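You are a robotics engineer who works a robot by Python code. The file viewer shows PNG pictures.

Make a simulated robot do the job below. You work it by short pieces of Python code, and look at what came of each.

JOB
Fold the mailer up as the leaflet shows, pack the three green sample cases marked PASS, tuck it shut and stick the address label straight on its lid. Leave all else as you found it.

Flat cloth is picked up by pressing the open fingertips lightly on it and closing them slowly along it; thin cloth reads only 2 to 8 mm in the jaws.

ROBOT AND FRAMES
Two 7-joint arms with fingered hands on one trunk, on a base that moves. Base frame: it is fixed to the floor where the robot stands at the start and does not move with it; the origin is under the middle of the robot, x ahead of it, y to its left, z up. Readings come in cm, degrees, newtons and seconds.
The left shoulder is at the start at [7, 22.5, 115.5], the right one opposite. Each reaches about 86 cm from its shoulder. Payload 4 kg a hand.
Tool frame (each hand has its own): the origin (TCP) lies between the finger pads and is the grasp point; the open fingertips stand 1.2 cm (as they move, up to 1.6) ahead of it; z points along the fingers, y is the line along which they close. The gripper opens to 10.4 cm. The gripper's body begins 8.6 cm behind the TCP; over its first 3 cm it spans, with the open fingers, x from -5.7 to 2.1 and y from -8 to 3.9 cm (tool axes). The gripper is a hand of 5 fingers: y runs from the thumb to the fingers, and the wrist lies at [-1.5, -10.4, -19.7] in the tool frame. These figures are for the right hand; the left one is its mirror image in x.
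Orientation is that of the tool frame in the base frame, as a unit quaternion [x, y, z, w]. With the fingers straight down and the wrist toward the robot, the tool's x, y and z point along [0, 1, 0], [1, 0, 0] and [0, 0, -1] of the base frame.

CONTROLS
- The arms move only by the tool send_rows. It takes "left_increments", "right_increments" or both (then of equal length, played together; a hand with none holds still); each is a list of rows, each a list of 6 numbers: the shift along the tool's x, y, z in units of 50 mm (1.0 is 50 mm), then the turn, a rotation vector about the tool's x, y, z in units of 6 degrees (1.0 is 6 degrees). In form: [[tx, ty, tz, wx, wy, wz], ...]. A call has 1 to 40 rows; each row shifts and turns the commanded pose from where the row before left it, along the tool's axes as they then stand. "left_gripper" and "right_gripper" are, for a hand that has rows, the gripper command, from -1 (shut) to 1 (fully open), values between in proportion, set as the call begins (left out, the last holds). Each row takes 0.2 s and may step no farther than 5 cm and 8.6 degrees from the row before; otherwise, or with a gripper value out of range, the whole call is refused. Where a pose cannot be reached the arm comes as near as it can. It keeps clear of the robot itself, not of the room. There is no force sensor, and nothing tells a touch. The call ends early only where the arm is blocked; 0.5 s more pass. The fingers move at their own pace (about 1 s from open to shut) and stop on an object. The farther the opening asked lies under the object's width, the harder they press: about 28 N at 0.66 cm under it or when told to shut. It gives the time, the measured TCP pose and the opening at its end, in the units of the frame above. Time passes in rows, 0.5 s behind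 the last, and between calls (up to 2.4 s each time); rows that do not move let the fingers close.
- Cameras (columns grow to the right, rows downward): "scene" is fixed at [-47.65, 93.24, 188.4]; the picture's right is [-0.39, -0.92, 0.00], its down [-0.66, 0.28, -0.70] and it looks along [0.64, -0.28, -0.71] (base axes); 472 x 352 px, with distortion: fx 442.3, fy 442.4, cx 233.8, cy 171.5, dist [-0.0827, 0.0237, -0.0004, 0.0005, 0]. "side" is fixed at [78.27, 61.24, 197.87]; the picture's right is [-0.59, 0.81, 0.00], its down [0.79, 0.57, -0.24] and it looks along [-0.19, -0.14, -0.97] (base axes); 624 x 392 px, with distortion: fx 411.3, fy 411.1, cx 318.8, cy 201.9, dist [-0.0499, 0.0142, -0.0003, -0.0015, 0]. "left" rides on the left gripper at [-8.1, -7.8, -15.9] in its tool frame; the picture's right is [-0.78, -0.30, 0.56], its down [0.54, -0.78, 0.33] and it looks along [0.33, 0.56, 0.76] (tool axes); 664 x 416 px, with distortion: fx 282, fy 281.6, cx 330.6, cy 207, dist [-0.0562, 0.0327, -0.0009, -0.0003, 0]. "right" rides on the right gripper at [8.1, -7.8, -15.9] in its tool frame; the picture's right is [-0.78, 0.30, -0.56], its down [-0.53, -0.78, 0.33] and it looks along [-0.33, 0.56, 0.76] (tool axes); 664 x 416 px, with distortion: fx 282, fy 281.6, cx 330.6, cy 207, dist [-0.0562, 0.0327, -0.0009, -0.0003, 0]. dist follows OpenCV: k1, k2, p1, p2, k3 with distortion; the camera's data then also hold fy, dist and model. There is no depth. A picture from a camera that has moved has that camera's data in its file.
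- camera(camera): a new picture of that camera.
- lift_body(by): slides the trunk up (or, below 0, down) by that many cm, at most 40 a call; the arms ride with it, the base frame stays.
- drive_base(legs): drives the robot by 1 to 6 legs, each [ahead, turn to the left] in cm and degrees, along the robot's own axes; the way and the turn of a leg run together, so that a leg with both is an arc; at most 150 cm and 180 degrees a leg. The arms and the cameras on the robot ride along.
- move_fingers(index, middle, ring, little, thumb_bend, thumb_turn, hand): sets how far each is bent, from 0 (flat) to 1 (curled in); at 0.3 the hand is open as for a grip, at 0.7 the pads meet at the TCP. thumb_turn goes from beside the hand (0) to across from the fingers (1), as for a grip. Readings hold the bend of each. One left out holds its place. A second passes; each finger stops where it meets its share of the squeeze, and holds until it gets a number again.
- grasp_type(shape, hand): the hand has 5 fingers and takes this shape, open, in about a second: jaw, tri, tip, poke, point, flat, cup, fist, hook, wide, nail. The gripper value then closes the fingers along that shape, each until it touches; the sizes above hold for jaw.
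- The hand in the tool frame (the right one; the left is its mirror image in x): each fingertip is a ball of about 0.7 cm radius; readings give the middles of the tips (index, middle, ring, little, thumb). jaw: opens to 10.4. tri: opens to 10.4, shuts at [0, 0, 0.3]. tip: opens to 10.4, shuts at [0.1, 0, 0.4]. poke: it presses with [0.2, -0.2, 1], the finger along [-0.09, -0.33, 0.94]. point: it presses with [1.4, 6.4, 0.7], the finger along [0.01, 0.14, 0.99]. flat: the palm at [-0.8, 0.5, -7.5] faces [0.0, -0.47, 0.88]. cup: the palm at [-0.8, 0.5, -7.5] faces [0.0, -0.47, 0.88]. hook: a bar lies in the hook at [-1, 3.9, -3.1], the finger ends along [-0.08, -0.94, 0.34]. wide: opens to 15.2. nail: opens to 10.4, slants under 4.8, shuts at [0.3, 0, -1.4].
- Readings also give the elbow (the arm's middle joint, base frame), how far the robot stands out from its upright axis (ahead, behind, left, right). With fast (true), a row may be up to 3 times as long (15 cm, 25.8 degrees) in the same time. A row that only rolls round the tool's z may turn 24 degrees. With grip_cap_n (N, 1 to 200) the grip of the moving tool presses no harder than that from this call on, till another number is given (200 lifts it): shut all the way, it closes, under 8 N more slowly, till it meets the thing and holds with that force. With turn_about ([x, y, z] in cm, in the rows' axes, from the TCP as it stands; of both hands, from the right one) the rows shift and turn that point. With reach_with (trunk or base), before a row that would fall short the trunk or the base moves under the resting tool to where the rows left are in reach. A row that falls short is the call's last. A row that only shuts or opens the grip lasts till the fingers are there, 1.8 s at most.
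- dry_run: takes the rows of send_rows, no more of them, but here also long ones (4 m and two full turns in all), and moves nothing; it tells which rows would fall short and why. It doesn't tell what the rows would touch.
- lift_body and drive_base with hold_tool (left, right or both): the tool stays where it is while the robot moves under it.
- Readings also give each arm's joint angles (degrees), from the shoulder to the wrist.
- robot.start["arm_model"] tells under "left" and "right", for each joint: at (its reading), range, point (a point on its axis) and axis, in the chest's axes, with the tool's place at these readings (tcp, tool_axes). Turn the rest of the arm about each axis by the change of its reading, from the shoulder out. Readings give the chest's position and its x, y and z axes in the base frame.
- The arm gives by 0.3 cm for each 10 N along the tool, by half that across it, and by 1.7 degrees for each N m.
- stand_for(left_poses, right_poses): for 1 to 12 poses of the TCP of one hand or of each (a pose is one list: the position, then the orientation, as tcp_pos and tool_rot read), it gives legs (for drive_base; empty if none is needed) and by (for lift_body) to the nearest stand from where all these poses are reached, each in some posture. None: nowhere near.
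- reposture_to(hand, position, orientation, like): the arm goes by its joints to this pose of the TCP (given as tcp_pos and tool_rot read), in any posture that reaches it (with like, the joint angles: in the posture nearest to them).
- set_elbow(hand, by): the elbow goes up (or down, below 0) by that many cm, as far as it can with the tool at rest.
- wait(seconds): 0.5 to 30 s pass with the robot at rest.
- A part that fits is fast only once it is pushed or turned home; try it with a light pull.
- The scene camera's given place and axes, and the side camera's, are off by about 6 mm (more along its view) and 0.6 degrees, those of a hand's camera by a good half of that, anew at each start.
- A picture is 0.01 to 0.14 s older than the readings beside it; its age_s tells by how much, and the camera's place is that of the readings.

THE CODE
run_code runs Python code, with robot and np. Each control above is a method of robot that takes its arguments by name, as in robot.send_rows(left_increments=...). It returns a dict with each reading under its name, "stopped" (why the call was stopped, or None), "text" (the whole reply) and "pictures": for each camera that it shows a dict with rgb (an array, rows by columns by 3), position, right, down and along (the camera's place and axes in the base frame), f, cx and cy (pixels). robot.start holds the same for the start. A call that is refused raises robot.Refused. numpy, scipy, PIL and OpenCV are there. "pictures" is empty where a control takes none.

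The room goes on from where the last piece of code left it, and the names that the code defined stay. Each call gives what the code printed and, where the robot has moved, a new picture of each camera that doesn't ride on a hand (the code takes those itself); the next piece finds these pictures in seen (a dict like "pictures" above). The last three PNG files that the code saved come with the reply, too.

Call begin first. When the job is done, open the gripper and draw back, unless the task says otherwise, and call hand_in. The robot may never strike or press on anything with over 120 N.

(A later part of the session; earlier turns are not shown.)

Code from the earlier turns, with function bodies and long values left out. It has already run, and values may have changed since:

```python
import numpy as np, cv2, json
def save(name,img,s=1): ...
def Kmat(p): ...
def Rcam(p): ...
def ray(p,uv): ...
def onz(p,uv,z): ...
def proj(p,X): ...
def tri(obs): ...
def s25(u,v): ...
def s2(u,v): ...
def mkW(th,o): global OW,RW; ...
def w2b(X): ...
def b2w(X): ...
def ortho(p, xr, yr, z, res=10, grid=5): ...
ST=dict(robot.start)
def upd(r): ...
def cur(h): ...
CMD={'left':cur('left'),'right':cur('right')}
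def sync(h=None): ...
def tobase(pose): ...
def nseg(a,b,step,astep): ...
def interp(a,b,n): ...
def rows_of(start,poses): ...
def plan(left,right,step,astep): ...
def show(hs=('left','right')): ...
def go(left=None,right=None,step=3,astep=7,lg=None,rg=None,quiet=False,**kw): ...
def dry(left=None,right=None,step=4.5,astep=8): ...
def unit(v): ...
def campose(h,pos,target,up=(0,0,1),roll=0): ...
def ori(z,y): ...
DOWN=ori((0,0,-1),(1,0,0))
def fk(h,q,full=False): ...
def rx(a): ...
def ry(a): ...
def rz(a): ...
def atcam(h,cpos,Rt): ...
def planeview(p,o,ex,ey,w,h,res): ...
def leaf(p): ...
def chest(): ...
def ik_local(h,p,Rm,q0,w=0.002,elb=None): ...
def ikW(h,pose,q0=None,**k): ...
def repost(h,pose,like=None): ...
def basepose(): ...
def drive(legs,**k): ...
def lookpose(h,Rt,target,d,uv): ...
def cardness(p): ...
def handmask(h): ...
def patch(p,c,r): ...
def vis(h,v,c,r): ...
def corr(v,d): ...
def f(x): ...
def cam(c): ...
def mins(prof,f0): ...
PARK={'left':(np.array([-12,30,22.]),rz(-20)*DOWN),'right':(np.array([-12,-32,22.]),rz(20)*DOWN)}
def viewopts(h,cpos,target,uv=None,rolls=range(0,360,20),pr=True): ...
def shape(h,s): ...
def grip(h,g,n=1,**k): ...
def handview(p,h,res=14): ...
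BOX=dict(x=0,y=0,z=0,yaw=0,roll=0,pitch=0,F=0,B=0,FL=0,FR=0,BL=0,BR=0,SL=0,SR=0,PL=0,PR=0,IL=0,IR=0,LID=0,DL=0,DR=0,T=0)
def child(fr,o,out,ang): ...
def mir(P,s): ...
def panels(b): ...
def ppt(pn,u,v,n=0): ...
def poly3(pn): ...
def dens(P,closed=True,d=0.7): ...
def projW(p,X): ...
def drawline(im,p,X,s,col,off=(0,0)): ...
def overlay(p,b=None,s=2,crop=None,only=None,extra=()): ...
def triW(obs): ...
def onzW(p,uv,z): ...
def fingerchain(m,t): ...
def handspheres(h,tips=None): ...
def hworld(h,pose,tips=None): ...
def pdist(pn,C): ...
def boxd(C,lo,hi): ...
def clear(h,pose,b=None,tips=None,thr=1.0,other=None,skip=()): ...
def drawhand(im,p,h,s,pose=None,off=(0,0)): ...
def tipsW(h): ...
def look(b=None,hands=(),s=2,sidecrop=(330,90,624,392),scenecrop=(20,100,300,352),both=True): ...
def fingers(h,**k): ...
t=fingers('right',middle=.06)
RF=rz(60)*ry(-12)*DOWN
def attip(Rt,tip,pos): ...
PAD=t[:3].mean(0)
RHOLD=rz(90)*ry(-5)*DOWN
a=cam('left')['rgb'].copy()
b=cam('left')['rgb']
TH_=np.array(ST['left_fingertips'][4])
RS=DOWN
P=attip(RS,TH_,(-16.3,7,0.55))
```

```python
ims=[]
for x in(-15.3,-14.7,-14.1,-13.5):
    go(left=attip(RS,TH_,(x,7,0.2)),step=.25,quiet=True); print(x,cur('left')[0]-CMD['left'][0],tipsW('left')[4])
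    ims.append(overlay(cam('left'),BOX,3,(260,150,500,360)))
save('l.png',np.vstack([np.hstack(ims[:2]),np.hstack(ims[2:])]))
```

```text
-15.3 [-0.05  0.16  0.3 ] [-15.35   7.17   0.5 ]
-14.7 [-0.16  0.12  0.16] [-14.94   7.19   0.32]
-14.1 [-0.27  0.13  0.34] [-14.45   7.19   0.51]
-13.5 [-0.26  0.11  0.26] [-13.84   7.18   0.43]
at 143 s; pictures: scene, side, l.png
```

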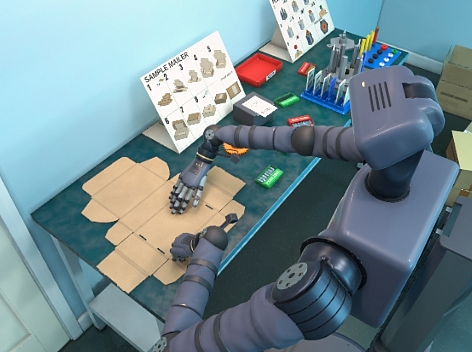

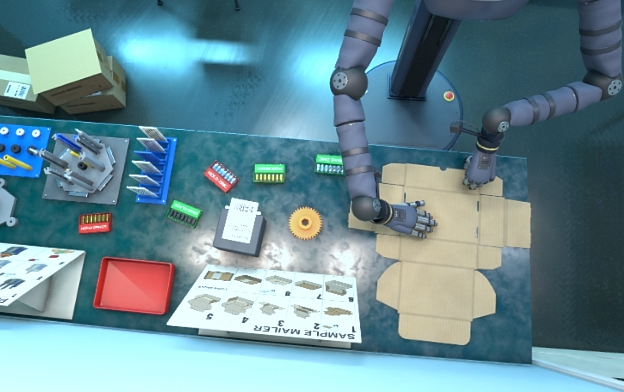

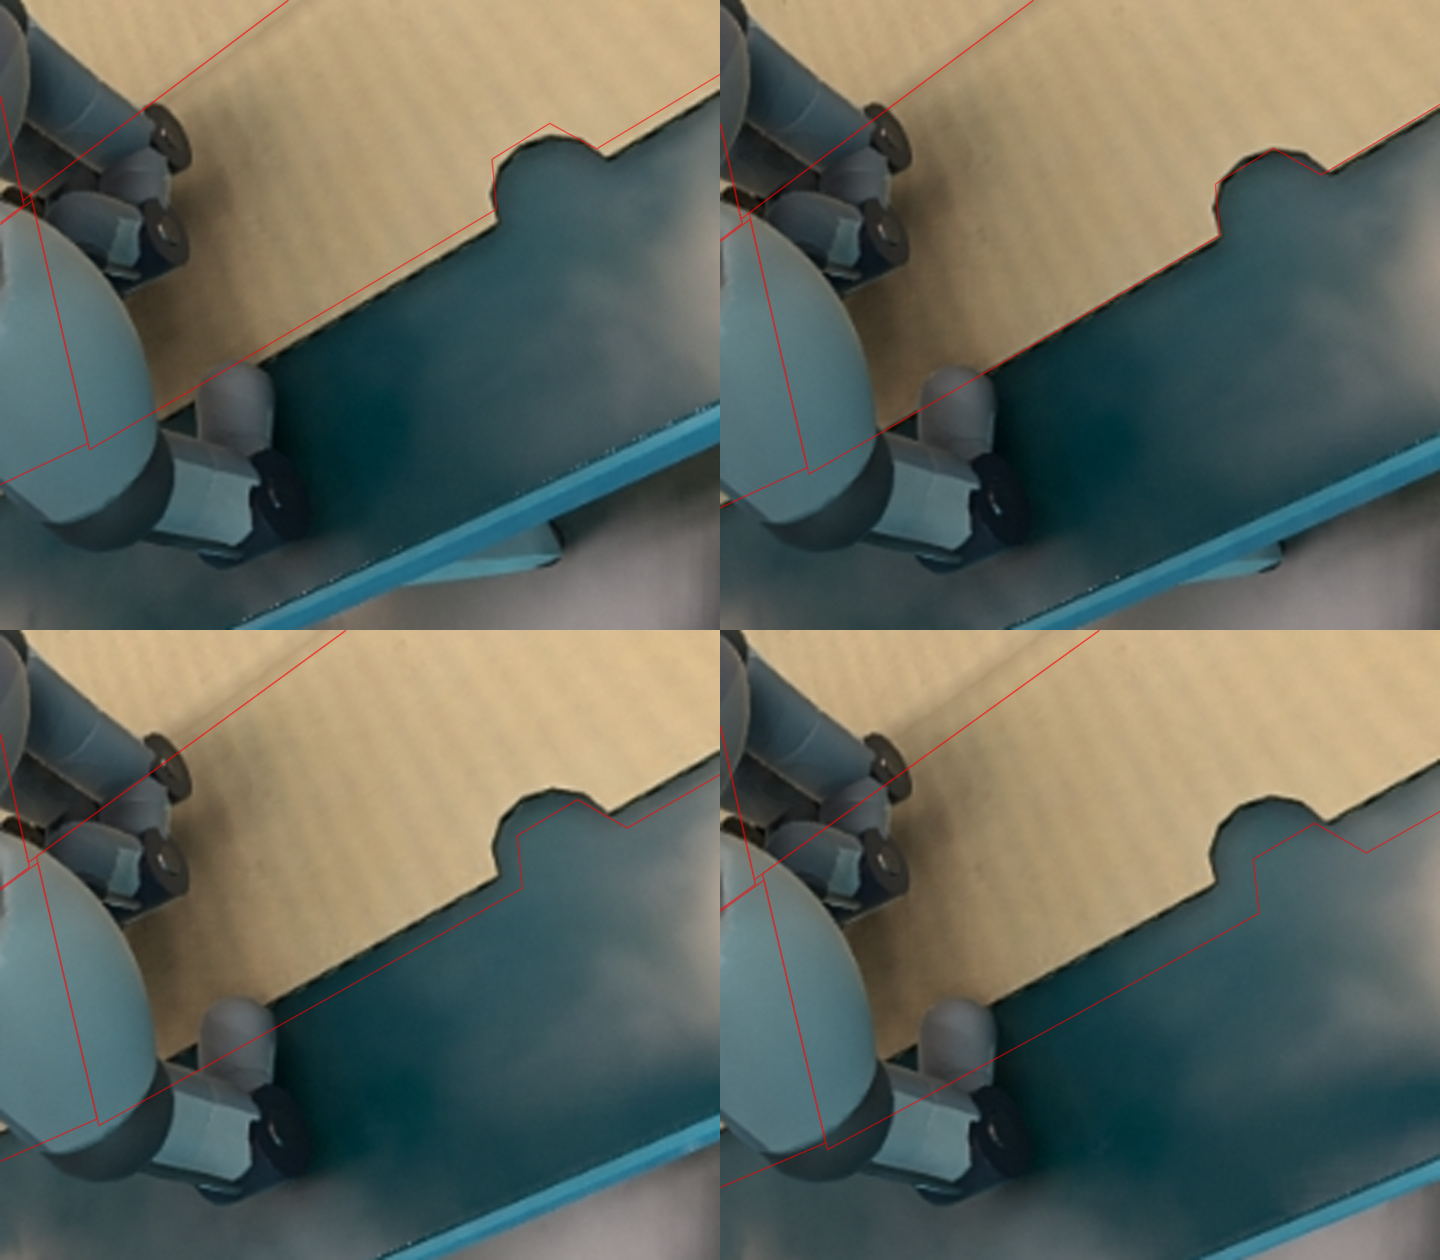

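```python
go(right=attip(RHOLD,PAD,(4.3,-3,-0.3)),step=.3); print(tipsW('right'))
ims=[]
for x,z in((-13.2,0.5),(-13.0,1.0),(-12.7,1.6),(-12.2,2.4)):
    go(left=attip(RS,TH_,(x,7,z)),step=.25,quiet=True); print(x,cur('left')[0]-CMD['left'][0],tipsW('left')[4])
    ims.append(overlay(cam('left'),None,3,(260,150,500,360)))
save('l.png',np.vstack([np.hstack(ims[:2]),np.hstack(ims[2:])]))
```

```text
right pos [  3.2  -11.74  -1.9 ] err [-0.   -0.06  0.3 ] aerr 1.1 open 3.85 q [55, 17, -56, 36, 98, -69, -89] elb [-24. -30.  26.]
[[ 2.11 -3.28  0.4 ]
 [ 4.34 -2.04  0.39]
 [ 6.2  -3.28  0.29]
 [ 8.33 -5.48  1.31]
 [-0.9  -6.68  3.31]]
-13.2 [-0.26  0.32  0.08] [-13.68   7.37   0.37]
-13.0 [-0.19  0.26  0.1 ] [-13.4    7.31   0.89]
-12.7 [-0.05  0.15  0.18] [-12.85   7.12   1.71]
-12.2 [-0.13  0.06  0.22] [-12.44   7.04   2.55]
at 148 s; pictures: scene, side, l.png
```

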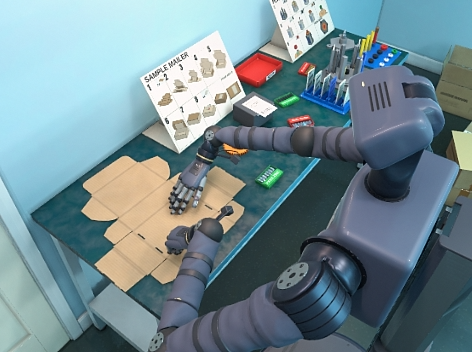

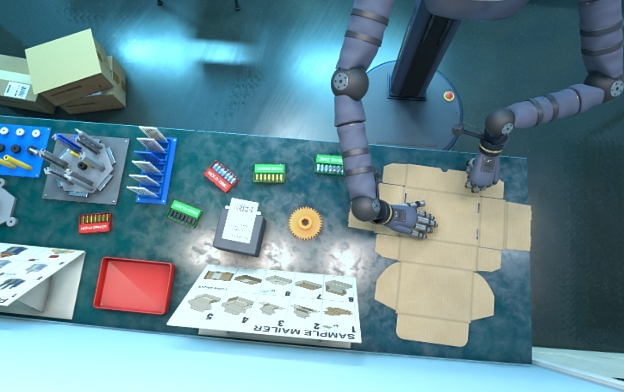

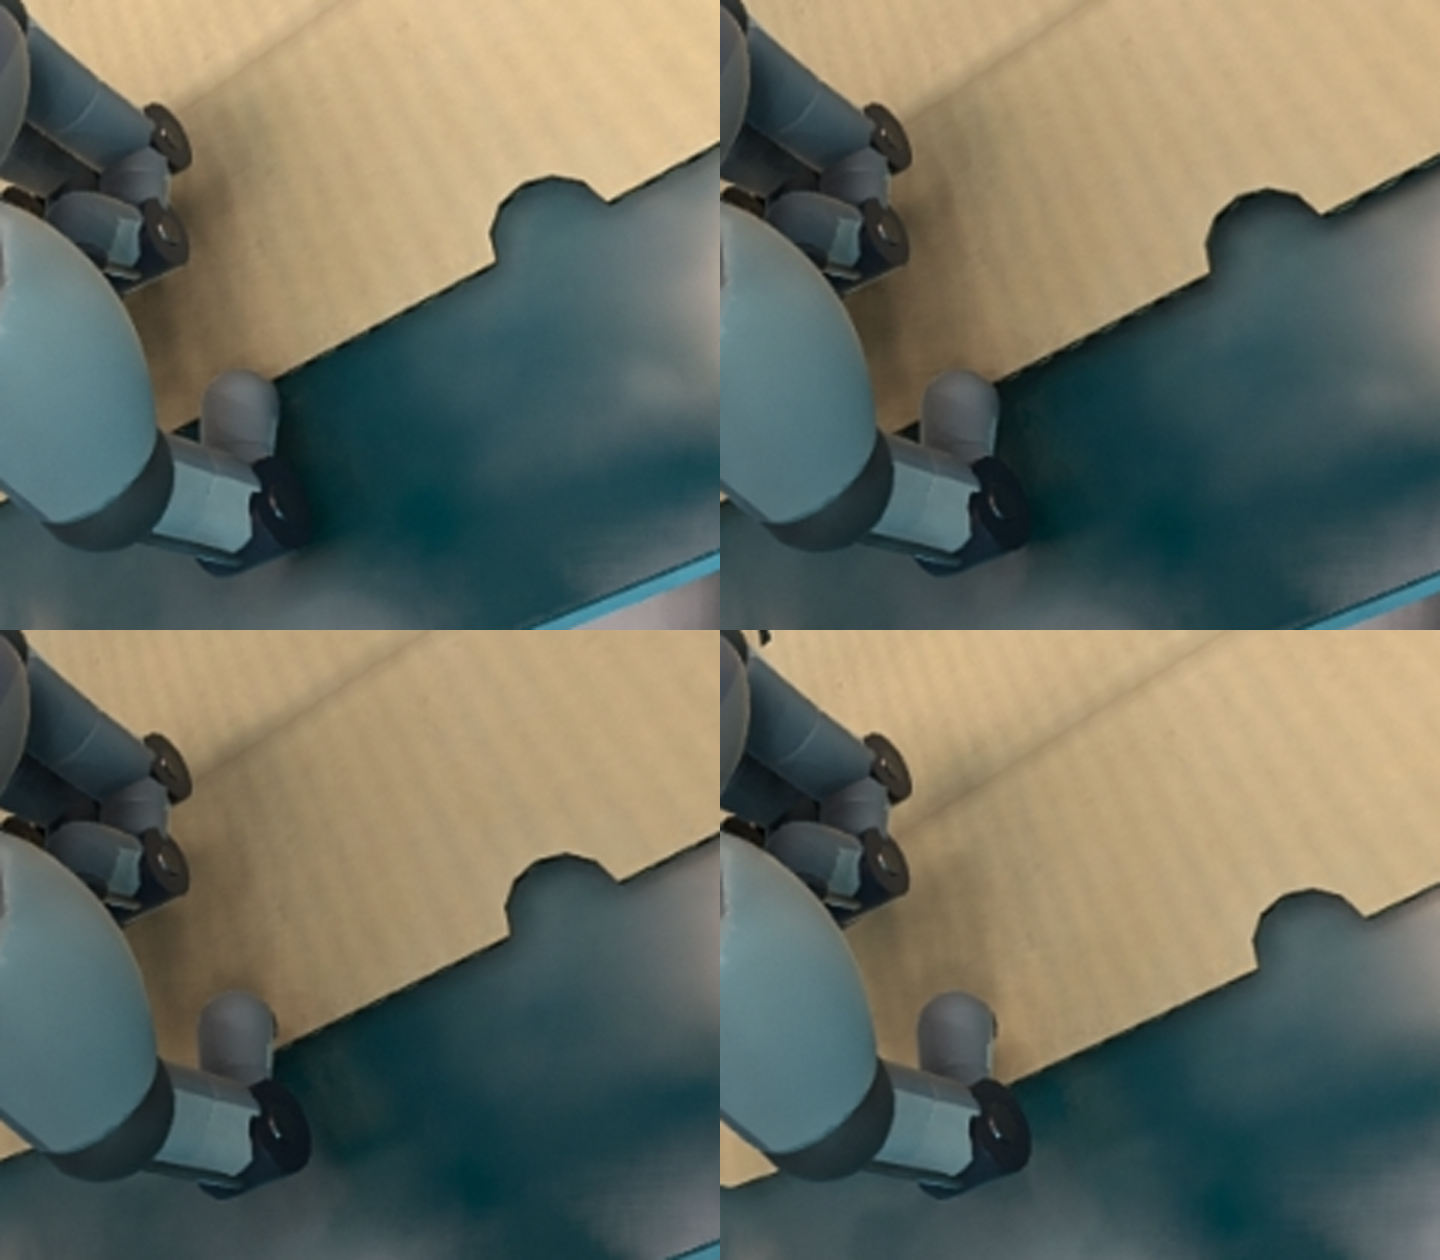

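```python
def up(h,dz): return (CMD[h][0]+(0,0,dz),CMD[h][1])
go(left=[up('left',8),PARK['left']],right=[up('right',12),PARK['right']],step=4,quiet=True)
def driveto(x,y,head,back=False):
    bx,by,ba=basepose(); d=np.hypot(x-bx,y-by); a=np.degrees(np.arctan2(y-by,x-bx))
    if back: a=(a+360)%360-180; d=-d
    drive([[0,float((a-ba+180)%360-180)],[float(d),0]])
    drive([[0,float((head-basepose()[2]+180)%360-180)]])
driveto(-55,12,0)
upd(robot.lift_body(by=-6)); sync(); show(); print(ST['chest position'])
from scipy.optimize import minimize
def cardmask(p):
    a=p['rgb'].astype(np.float32); r,g,b=a[...,0],a[...,1],a[...,2]
    return np.clip(((r-b)/(r+b+1)-0.02)/0.07,0,1)*(r>60)*((r-b)/(r+b+1)<0.45)*(g>b)
def silh(p,b,ss=2):
    H,W_=p['rgb'].shape[:2]; m=np.zeros((H*ss,W_*ss),np.uint8)
    for pn in panels(b).values():
        uv=projW(p,dens(poly3(pn),d=3)); uv=uv[np.isfinite(uv).all(1)]
        if len(uv)>2: cv2.fillPoly(m,[(((uv+.5)*ss-.5)*16).astype(np.int32)],255,cv2.LINE_AA,4)
    return cv2.resize(m,(W_,H),interpolation=cv2.INTER_AREA)/255.
def fitsil(keys,ps,b=None,step=None):
    b=dict(BOX if b is None else b); ms=[cardmask(p) for p in ps]
    roi=[cv2.dilate((silh(p,b)>.5).astype(np.uint8),np.ones((41,41))) for p in ps]
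    def f(x):
        c=dict(b,**dict(zip(keys,x))); e=0
        for p,m,ro in zip(ps,ms,roi):
            s=silh(p,c); e+=(np.maximum(m-s,0)*ro).sum()+0.5*np.maximum(s-m,0).sum()
        return e
    x0=np.array([b[k] for k in keys],float); st=np.array([1. if k in'xyz' else 2. if k=='yaw' else 6. for k in keys])
    r=minimize(f,x0,method='Nelder-Mead',options=dict(initial_simplex=np.vstack([x0,x0+np.diag(st)]),xatol=.03,fatol=.5,maxfev=500))
    o={k:round(float(v),2) for k,v in zip(keys,r.x)}; print(o,round(r.fun)); return o
BOX.update(fitsil(['x','y','yaw'],[cam('side')])); look()
```

```text
stopped None base W [-54.7  12.3  72.2]
stopped None base W [-54.8  12.6   1. ]
left pos [-7.47 42.55 16.49] err [0. 0. 0.] aerr 0.0 open 3.4 q [52, 77, -50, 123, 71, -63, 24] elb [-41.  67.  32.]
right pos [ -8.27 -19.55  16.01] err [0. 0. 0.] aerr 0.0 open 3.94 q [48, 85, -48, 125, 73, -57, 24] elb [-42. -43.  35.]
[-16.99, 58.38, 117.49]
{'x': 1.45, 'y': 0.03, 'yaw': -3.3} 1146
at 161 s; pictures: scene, side, fx.png
```

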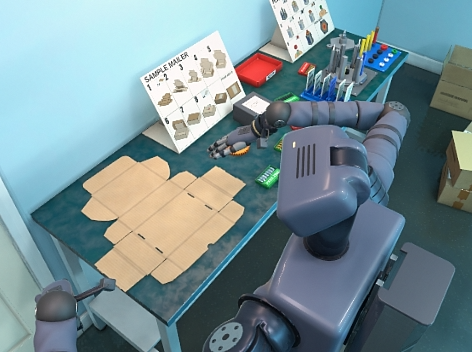

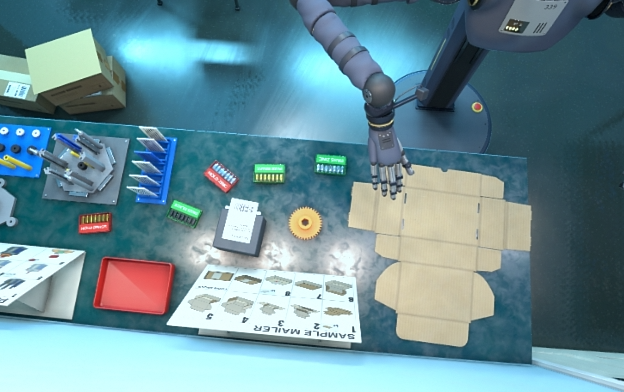

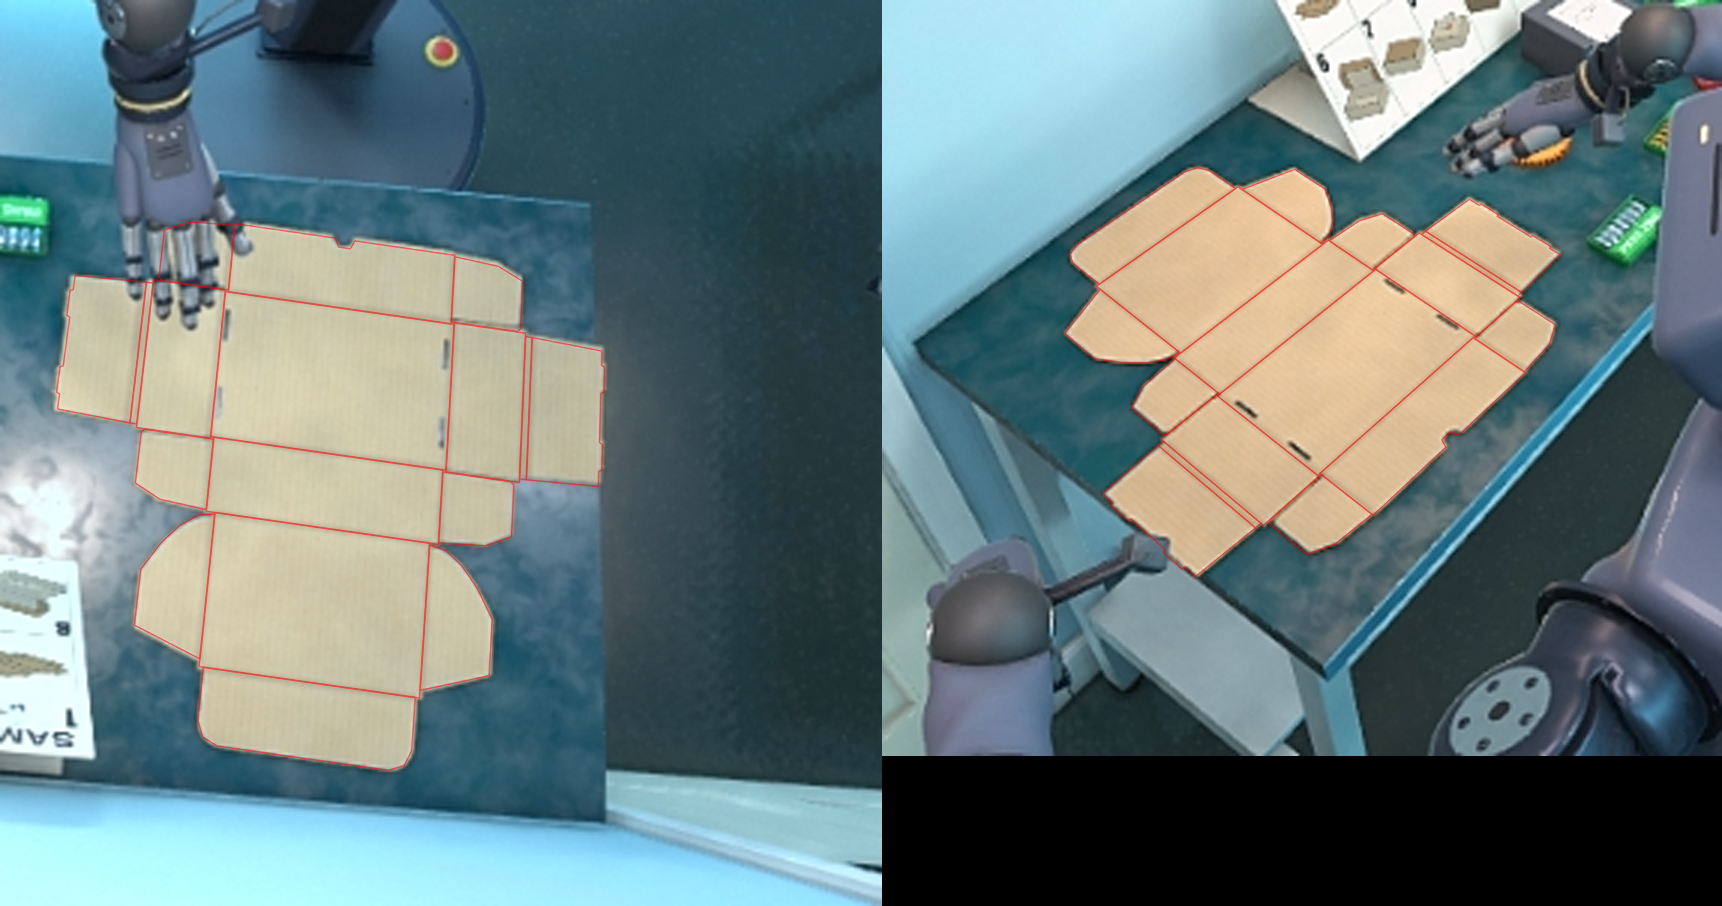

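```python
def thumbnail(h):
    shape(h,'nail'); grip(h,-0.2,3); grip(h,-0.2,1); fingers(h,index=1); t=fingers(h,index=1); print(t[4],ST[h+'_bend']); return t[4]
def bl(x,y,z=0,b=None):
    b=BOX if b is None else b; return np.array([b['x'],b['y'],0])+rz(b['yaw']).apply([x,y,z])
THR=thumbnail('right')
RP=rz(82)*DOWN
P=attip(RP,THR,bl(11,-20.2,0.55)); print(clear('right',P,BOX,thr=3),ikW('right',P))
go(right=[attip(RP,THR,bl(11,-20.2,12)),attip(RP,THR,bl(11,-20.2,1.5))],step=3)
go(right=attip(RP,THR,bl(11,-20.2,0.3)),step=.4); print(tipsW('right')[4])
go(right=attip(RP,THR,bl(11,-20.2,0.3)+(0,5,0)),step=.4); print(tipsW('right')[4])
BOX['y']+=3.5
BOX.update(fitsil(['x','y','yaw'],[cam('side')])); look(hands=['right'])
```

```text
[ 0.09 -2.9  -1.52] [0.99, 0.93, 0.95, 0.96, 0.42, 1.0]
{'table': ('thT', 0.0), 'B': ('mi', 2.9), 'BR': ('mi', 1.2), 'DR': ('li', 2.6), 'SR': ('ix', 3.0)} (array([  69.79,   19.88,  -42.14,    7.72,   84.67,  -82.13, -103.19]), np.float64(0.3828043984910223))
right pos [ 11.65 -17.99   0.76] err [-0.11 -0.08  0.78] aerr 0.5 open 3.48 q [72, 20, -52, 6, 93, -83, -103] elb [-17. -20.  29.]
right pos [ 11.44 -17.84   0.02] err [-0.33  0.07  1.24] aerr 0.6 open 3.48 q [70, 22, -54, 12, 97, -82, -100] elb [-18. -21.  27.]
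[ 10.92 -20.69   1.56]
right pos [ 11.46 -12.94  -0.02] err [-0.3  -0.03  1.2 ] aerr 0.5 open 3.48 q [65, 25, -54, 30, 95, -78, -87] elb [-19. -22.  25.]
[ 10.95 -15.79   1.52]
{'x': 1.45, 'y': -0.07, 'yaw': -3.27} 2023
at 174 s; pictures: scene, side, fx.png, right.png
```

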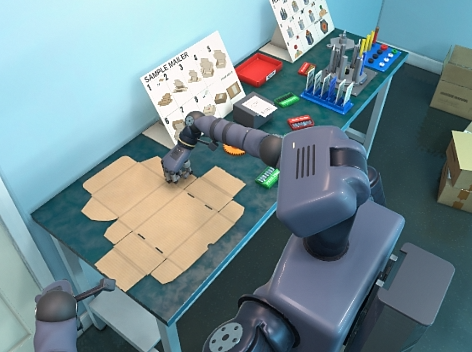

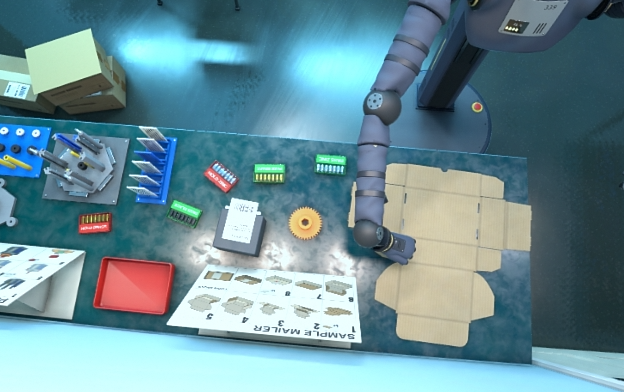

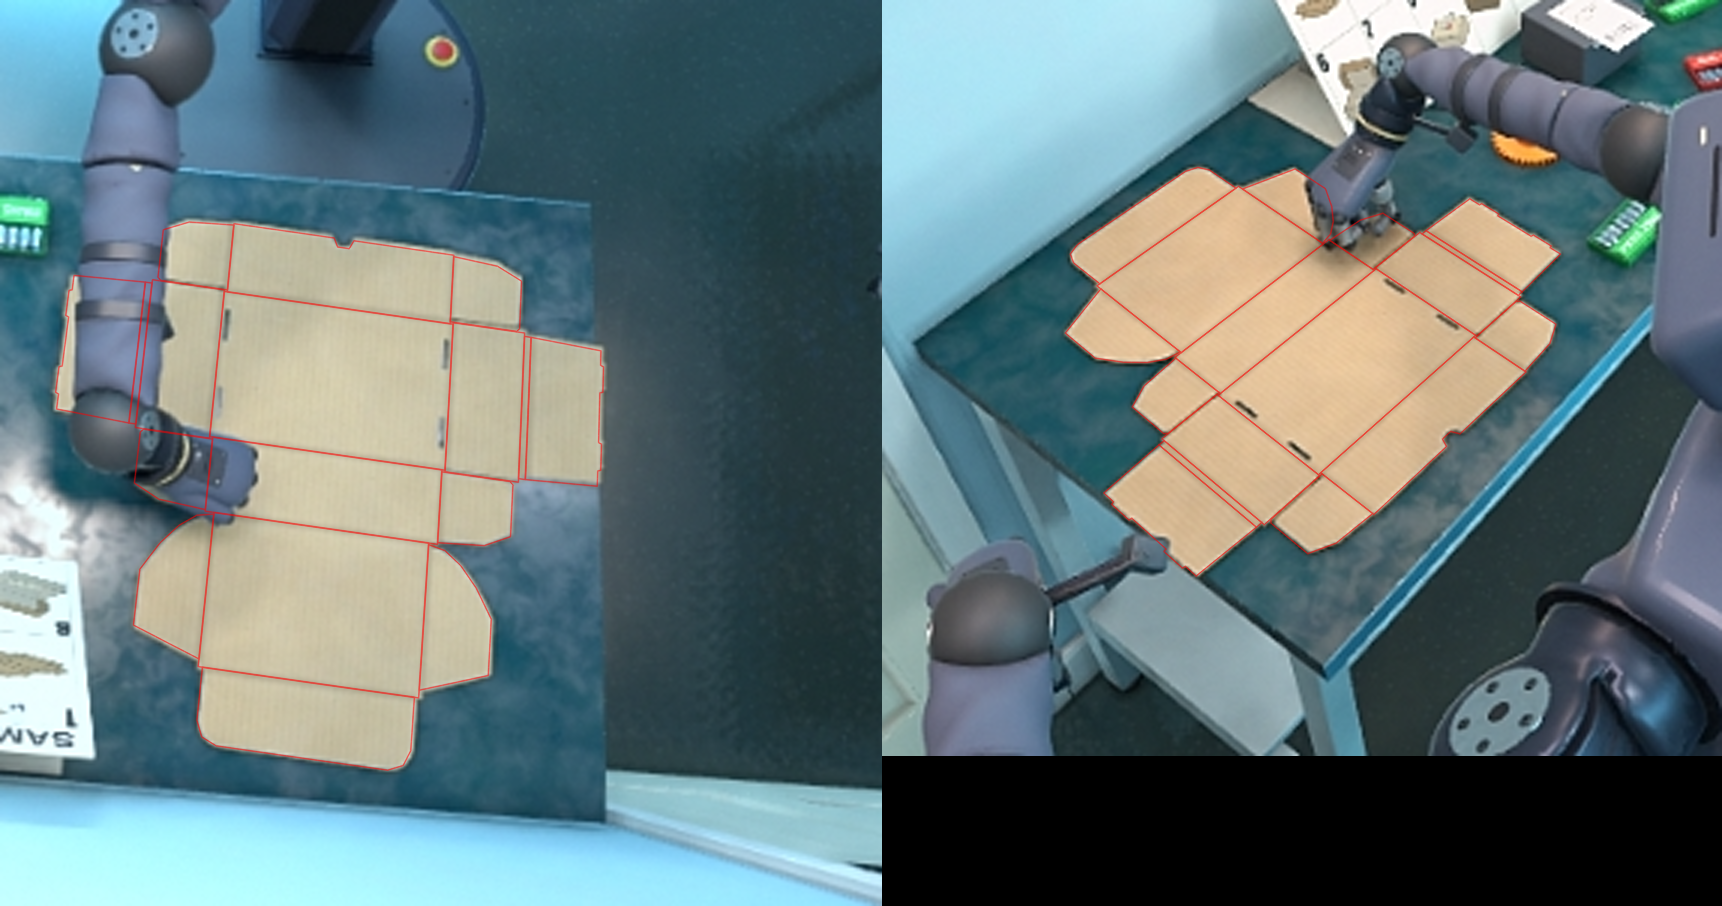

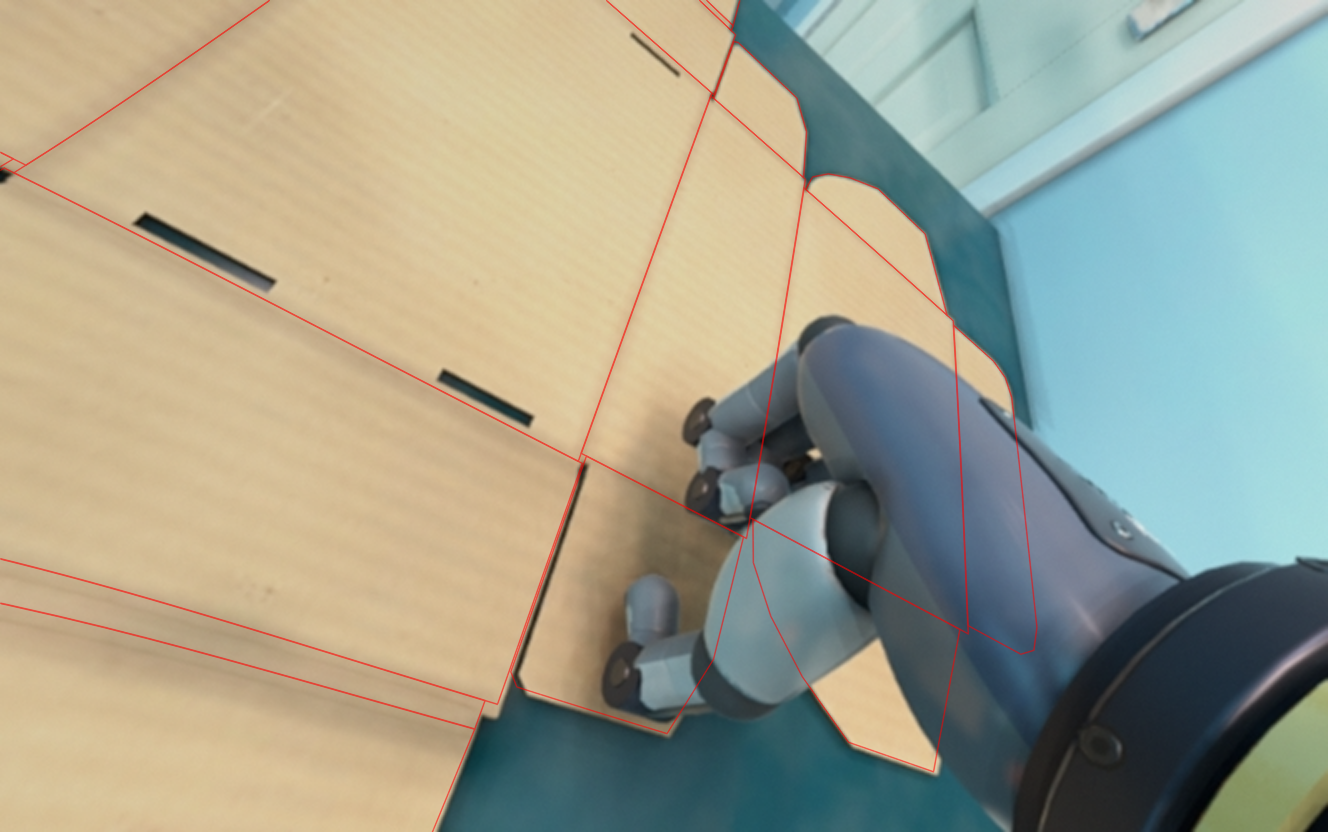

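```python
print(ST['chest position']); sync('right')
def gof(left=None,right=None,tol=.3,**k):
    "free-air move; corrects an offset of the commanded pose"
    q=k.pop('quiet',False); ok=go(left=left,right=right,quiet=True,**k); hs=[h for h,x in(('left',left),('right',right)) if x is not None]
    fix={}
    for h in hs:
        if ok and (np.linalg.norm(cur(h)[0]-CMD[h][0])>tol+.15 or np.degrees((cur(h)[1].inv()*CMD[h][1]).magnitude())>1.2): fix[h]=CMD[h]; sync(h)
    if fix: print('refix',list(fix)); ok=go(**fix,quiet=True)
    if not q: show(hs)
    return ok
go(right=up('right',8),quiet=True)
drive([[5,0]])
A=bl(11,-20.4)
gof(right=[attip(RP,THR,A+(0,0,8)),attip(RP,THR,A+(0,0,1.5))],step=3)
go(right=attip(RP,THR,A+(0,0,.25)),step=.4); print(tipsW('right')[4])
go(right=attip(RP,THR,A+(0,5,.25)),step=.4); print(tipsW('right')[4])
BOX['y']+=3.5
BOX.update(fitsil(['x','y','yaw'],[cam('side')])); look()
```

```text
[-17.17, 58.29, 117.3]
stopped None base W [-49.7  12.2   0.9]
right pos [ 11.76 -18.16  -0.04] err [-0.    0.05 -0.02] aerr 0.4 open 3.48 q [56, 38, -49, 49, 95, -80, -83] elb [-19. -29.  23.]
right pos [ 11.84 -18.17  -1.21] err [0.08 0.03 0.06] aerr 0.3 open 3.42 q [56, 37, -49, 47, 95, -79, -85] elb [-19. -28.  23.]
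[ 11.35 -21.03   0.32]
right pos [ 11.71 -13.25  -1.15] err [-0.05 -0.04  0.12] aerr 0.2 open 3.46 q [55, 36, -52, 53, 95, -76, -78] elb [-19. -28.  22.]
[ 11.22 -16.1    0.38]
{'x': 0.98, 'y': 3.0, 'yaw': -1.85} 1458
at 182 s; pictures: scene, side, fx.png
```

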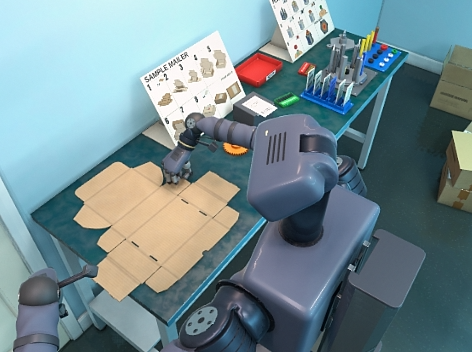

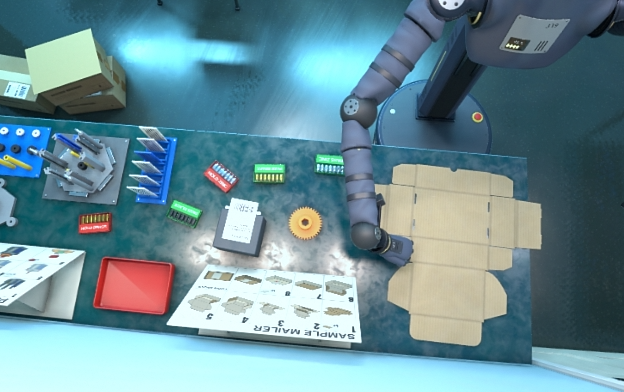

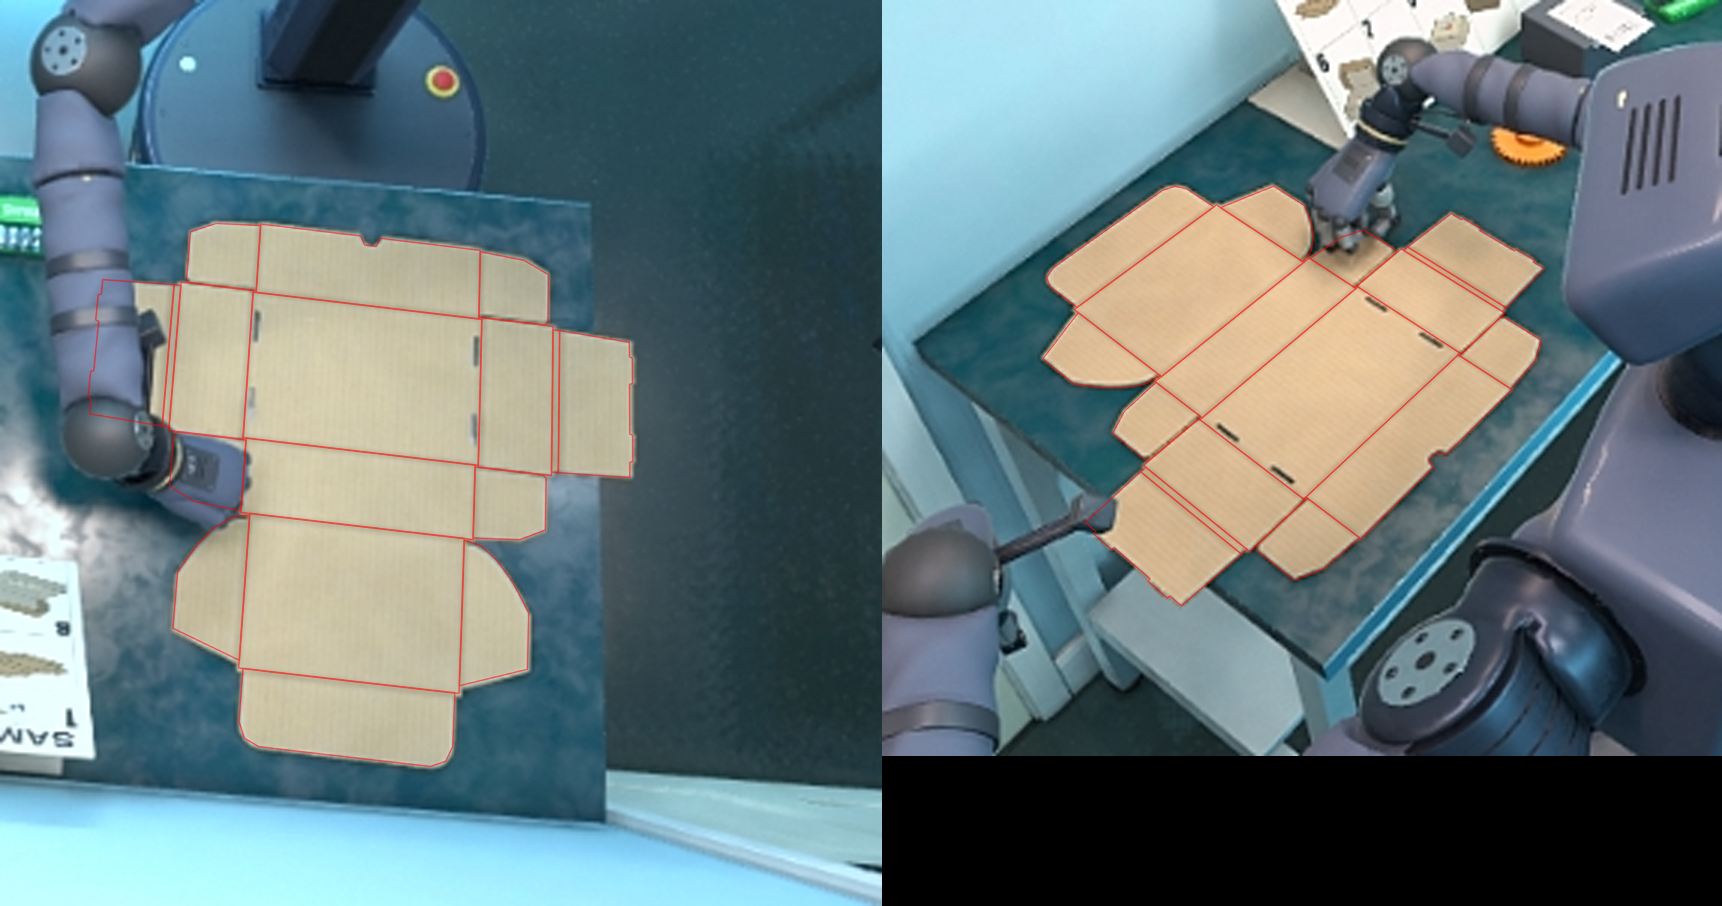

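```python
for i in range(5):
    rem=18-BOX['y']
    if rem<.3: break
    d=min(3.5,rem); ph=np.radians(np.clip(-9-3*BOX['yaw'],-20,5))
    dv=np.array([np.tan(ph)*d,d,0])
    go(right=(CMD['right'][0]+dv,CMD['right'][1]),step=.5,quiet=True); print(tipsW('right')[4],cur('right')[0]-CMD['right'][0])
    y0=BOX['y']; BOX['x']+=dv[0];BOX['y']+=dv[1]
    BOX.update(fitsil(['x','y','yaw'],[cam('side')]))
    if BOX['y']-y0<d/2: print('not following'); break
look(sidecrop=(360,90,624,392),scenecrop=(0,120,280,352))
```

```text
[ 11.16 -12.6    0.41] [ 0.11 -0.04  0.15]
{'x': 0.43, 'y': 6.29, 'yaw': -0.7} 1569
[10.86 -9.02  0.37] [0.22 0.04 0.11]
{'x': -0.13, 'y': 9.72, 'yaw': 0.24} 1674
[10.11 -5.58  0.33] [ 0.08 -0.02  0.07]
{'x': -0.78, 'y': 13.33, 'yaw': 0.33} 1742
[ 9.57 -1.95  0.32] [0.15 0.11 0.06]
{'x': -1.48, 'y': 16.64, 'yaw': 0.74} 1804
[ 9.22 -0.67  0.49] [0.07 0.03 0.23]
{'x': -1.7, 'y': 18.0, 'yaw': 0.91} 1843
at 191 s; pictures: scene, side, fx.png
```

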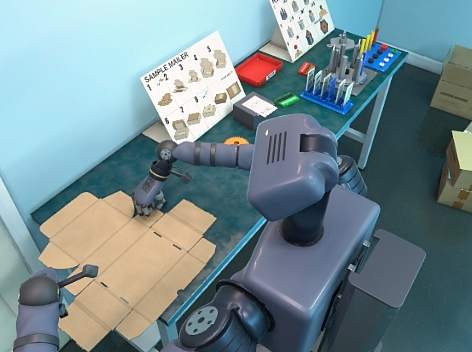

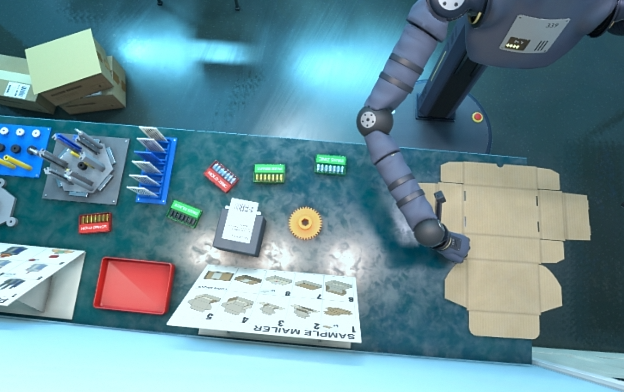

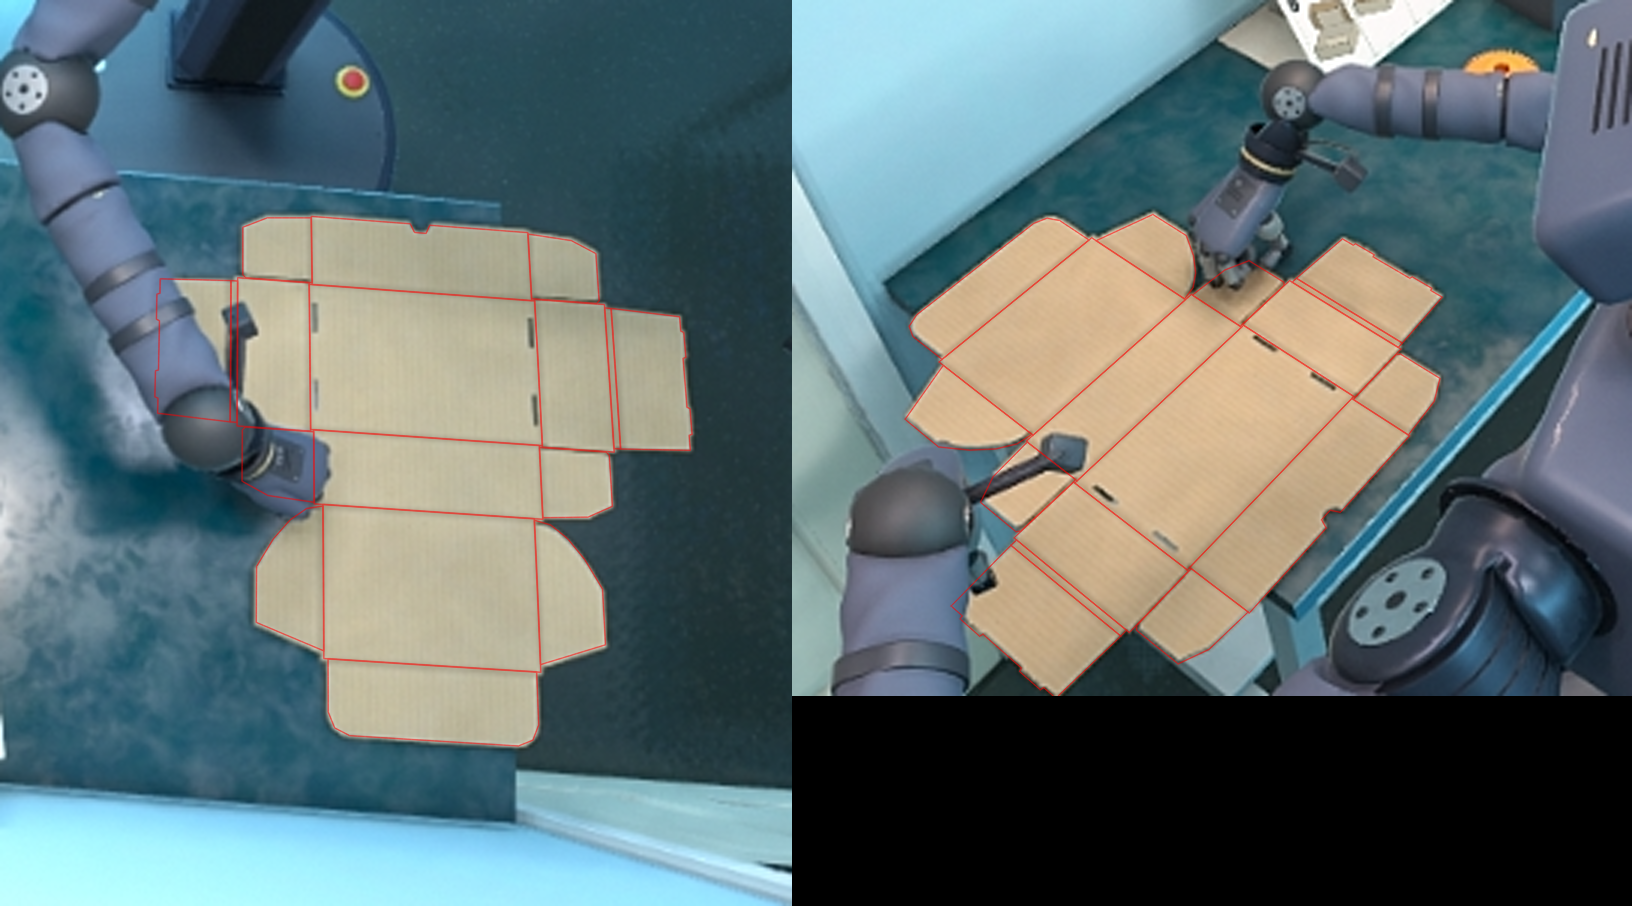

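```python
go(right=[(CMD['right'][0]+(0,-1,1),CMD['right'][1]),(CMD['right'][0]+(0,-1,12),CMD['right'][1])],quiet=True)
def flathand(h):
    shape(h,'flat'); fingers(h,index=.12,middle=.06,ring=.12,little=.15); t=fingers(h,middle=.06); print(t); return t[:3].mean(0)
PAD=flathand('right')
gof(right=[attip(RHOLD,PAD,bl(3,3.5,8)),attip(RHOLD,PAD,bl(3,3.5,1.8))])
go(right=attip(RHOLD,PAD,bl(3,3.5,-0.2)),step=.5); print(tipsW('right'))
THL=np.array(ST['left_fingertips'][4]); print(THL)
def wallpath(name,key,angs,r,v,off=0.9,b=None):
    b=BOX if b is None else b
    return [ppt(panels(dict(b,**{key:a}))[name],r,v,-off) for a in angs]
RFW=ry(-22)*DOWN
angs=list(range(-4,131,6)); pts=wallpath('F','F',angs,5.9,-9.9)
oth=hworld('right',cur('right'))
for a,q in list(zip(angs,pts))[::2]:
    P=attip(RFW,THL,q); print(a,q,clear('left',P,dict(BOX,F=max(a,0)),thr=1.5,other=oth,skip=('thT',)),clear('right',cur('right'),dict(BOX,F=max(a,0)),thr=1.5).get('F'))
print(ikW('left',attip(RFW,THL,pts[0])))
```

```text
[[ 0.88  8.31 -1.1 ]
 [-1.13  9.77 -1.19]
 [-3.15  8.5  -1.14]
 [-5.12  6.67 -2.66]
 [ 4.1   5.7  -4.77]]
right pos [ 0.19 12.9  -0.15] err [ 0.08  0.08 -0.04] aerr 0.3 open 3.97 q [48, 26, -61, 88, 81, -62, -44] elb [-19. -22.  17.]
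right pos [ 0.31 12.93 -1.77] err [0.2  0.11 0.34] aerr 1.2 open 3.96 q [47, 26, -61, 86, 81, -60, -47] elb [-19. -22.  17.]
[[-0.55 21.14  0.32]
 [ 1.45 22.52  0.46]
 [ 3.32 21.07  0.39]
 [ 5.43 19.27  1.6 ]
 [-3.8  18.09  3.57]]
[-0.14 -2.98 -1.49]
-4 [-15.03  27.69  -1.31] {'table': ('th', 0.6), 'F': ('th', -0.1), 'FL': ('mi', 0.7)} None
8 [-15.17  27.69  -0.07] {'table': ('th', 0.9), 'F': ('th', -0.1), 'FL': ('th', 0.7)} None
20 [-15.06  27.69   1.17] {'F': ('th', 0.1), 'FL': ('th', 0.8)} None
32 [-14.69  27.69   2.36] {'F': ('th', 0.3), 'FL': ('th', 0.9)} None
44 [-14.07  27.7    3.45] {'F': ('th', 0.5), 'FL': ('th', 1.1)} None
56 [-13.25  27.72   4.39] {'F': ('th', 0.6), 'FL': ('th', 1.2)} None
68 [-12.25  27.73   5.13] {'F': ('th', 0.8), 'FL': ('th', 1.3)} None
80 [-11.12  27.75   5.65] {'F': ('th', 0.9), 'FL': ('th', 1.4)} None
92 [-9.9  27.77  5.93] {'F': ('th', 0.9), 'FL': ('th', 1.4)} None
104 [-8.65 27.79  5.94] {'F': ('th', 1.0), 'FL': ('th', 1.4)} None
116 [-7.43 27.81  5.7 ] {'F': ('th', 1.0), 'FL': ('th', 1.4)} None
128 [-6.28 27.83  5.2 ] {'F': ('th', 0.9), 'FL': ('th', 1.4)} ('th', 1.2)
(array([  9.04,  48.65, -65.86, 133.95, -30.96, -74.8 ,  79.78]), np.float64(0.002319522205967323))
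at 199 s; pictures: scene, side
```

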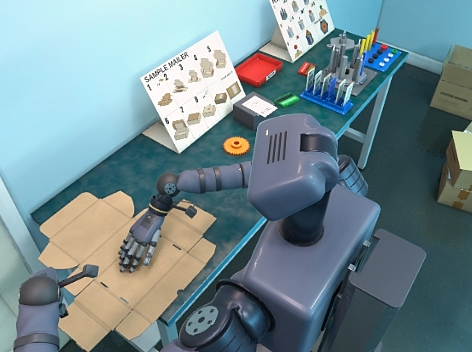

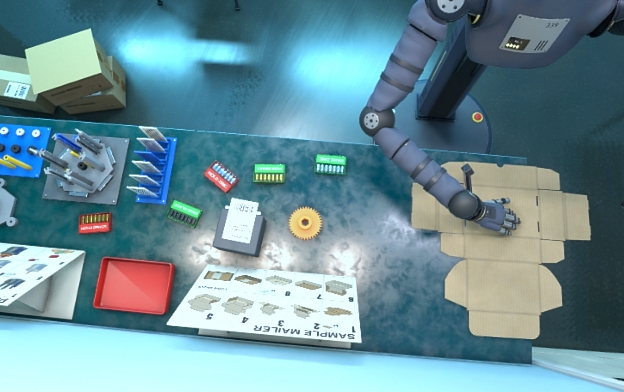

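```python
RFW=rz(-18)*ry(-24)*DOWN
A=pts[0]+(-4,1.3,0)
gof(left=[attip(RFW,THL,A+(0,2,12)),attip(RFW,THL,A+(0,0,-.1))],step=2.5)
go(left=attip(RFW,THL,pts[0]),step=.7); print(tipsW('left')[4])
a=overlay(cam('left'),BOX,1.3)
go(left=[attip(RFW,THL,q) for q in pts[1:9]],step=.7); print(tipsW('left')[4])
BOX['F']=44
save('l.png',np.hstack([a,overlay(cam('left'),BOX,1.3)])); look(sidecrop=(360,90,624,392),scenecrop=(0,120,280,352),hands=['right'])
```

```text
refix ['left']
left pos [-8.98 36.28 12.61] err [ 6.84  8.18 14.17] aerr 11.9 open 3.44 q [37, 84, -55, 144, 34, -49, 56] elb [-40.  68.  34.]
left pos [-5.12 34.88 11.93] err [ 6.7   8.09 13.39] aerr 11.9 open 3.44 q [40, 74, -55, 137, 36, -54, 51] elb [-36.  66.  29.]
[-8.21 35.83 12.76]
left pos [-3.27 34.47 16.38] err [ 7.6   7.66 13.08] aerr 11.9 open 3.44 q [48, 72, -51, 136, 47, -60, 46] elb [-34.  66.  30.]
[-6.36 35.42 17.21]
at 206 s; pictures: scene, side, l.png, fx.png, right.png
```

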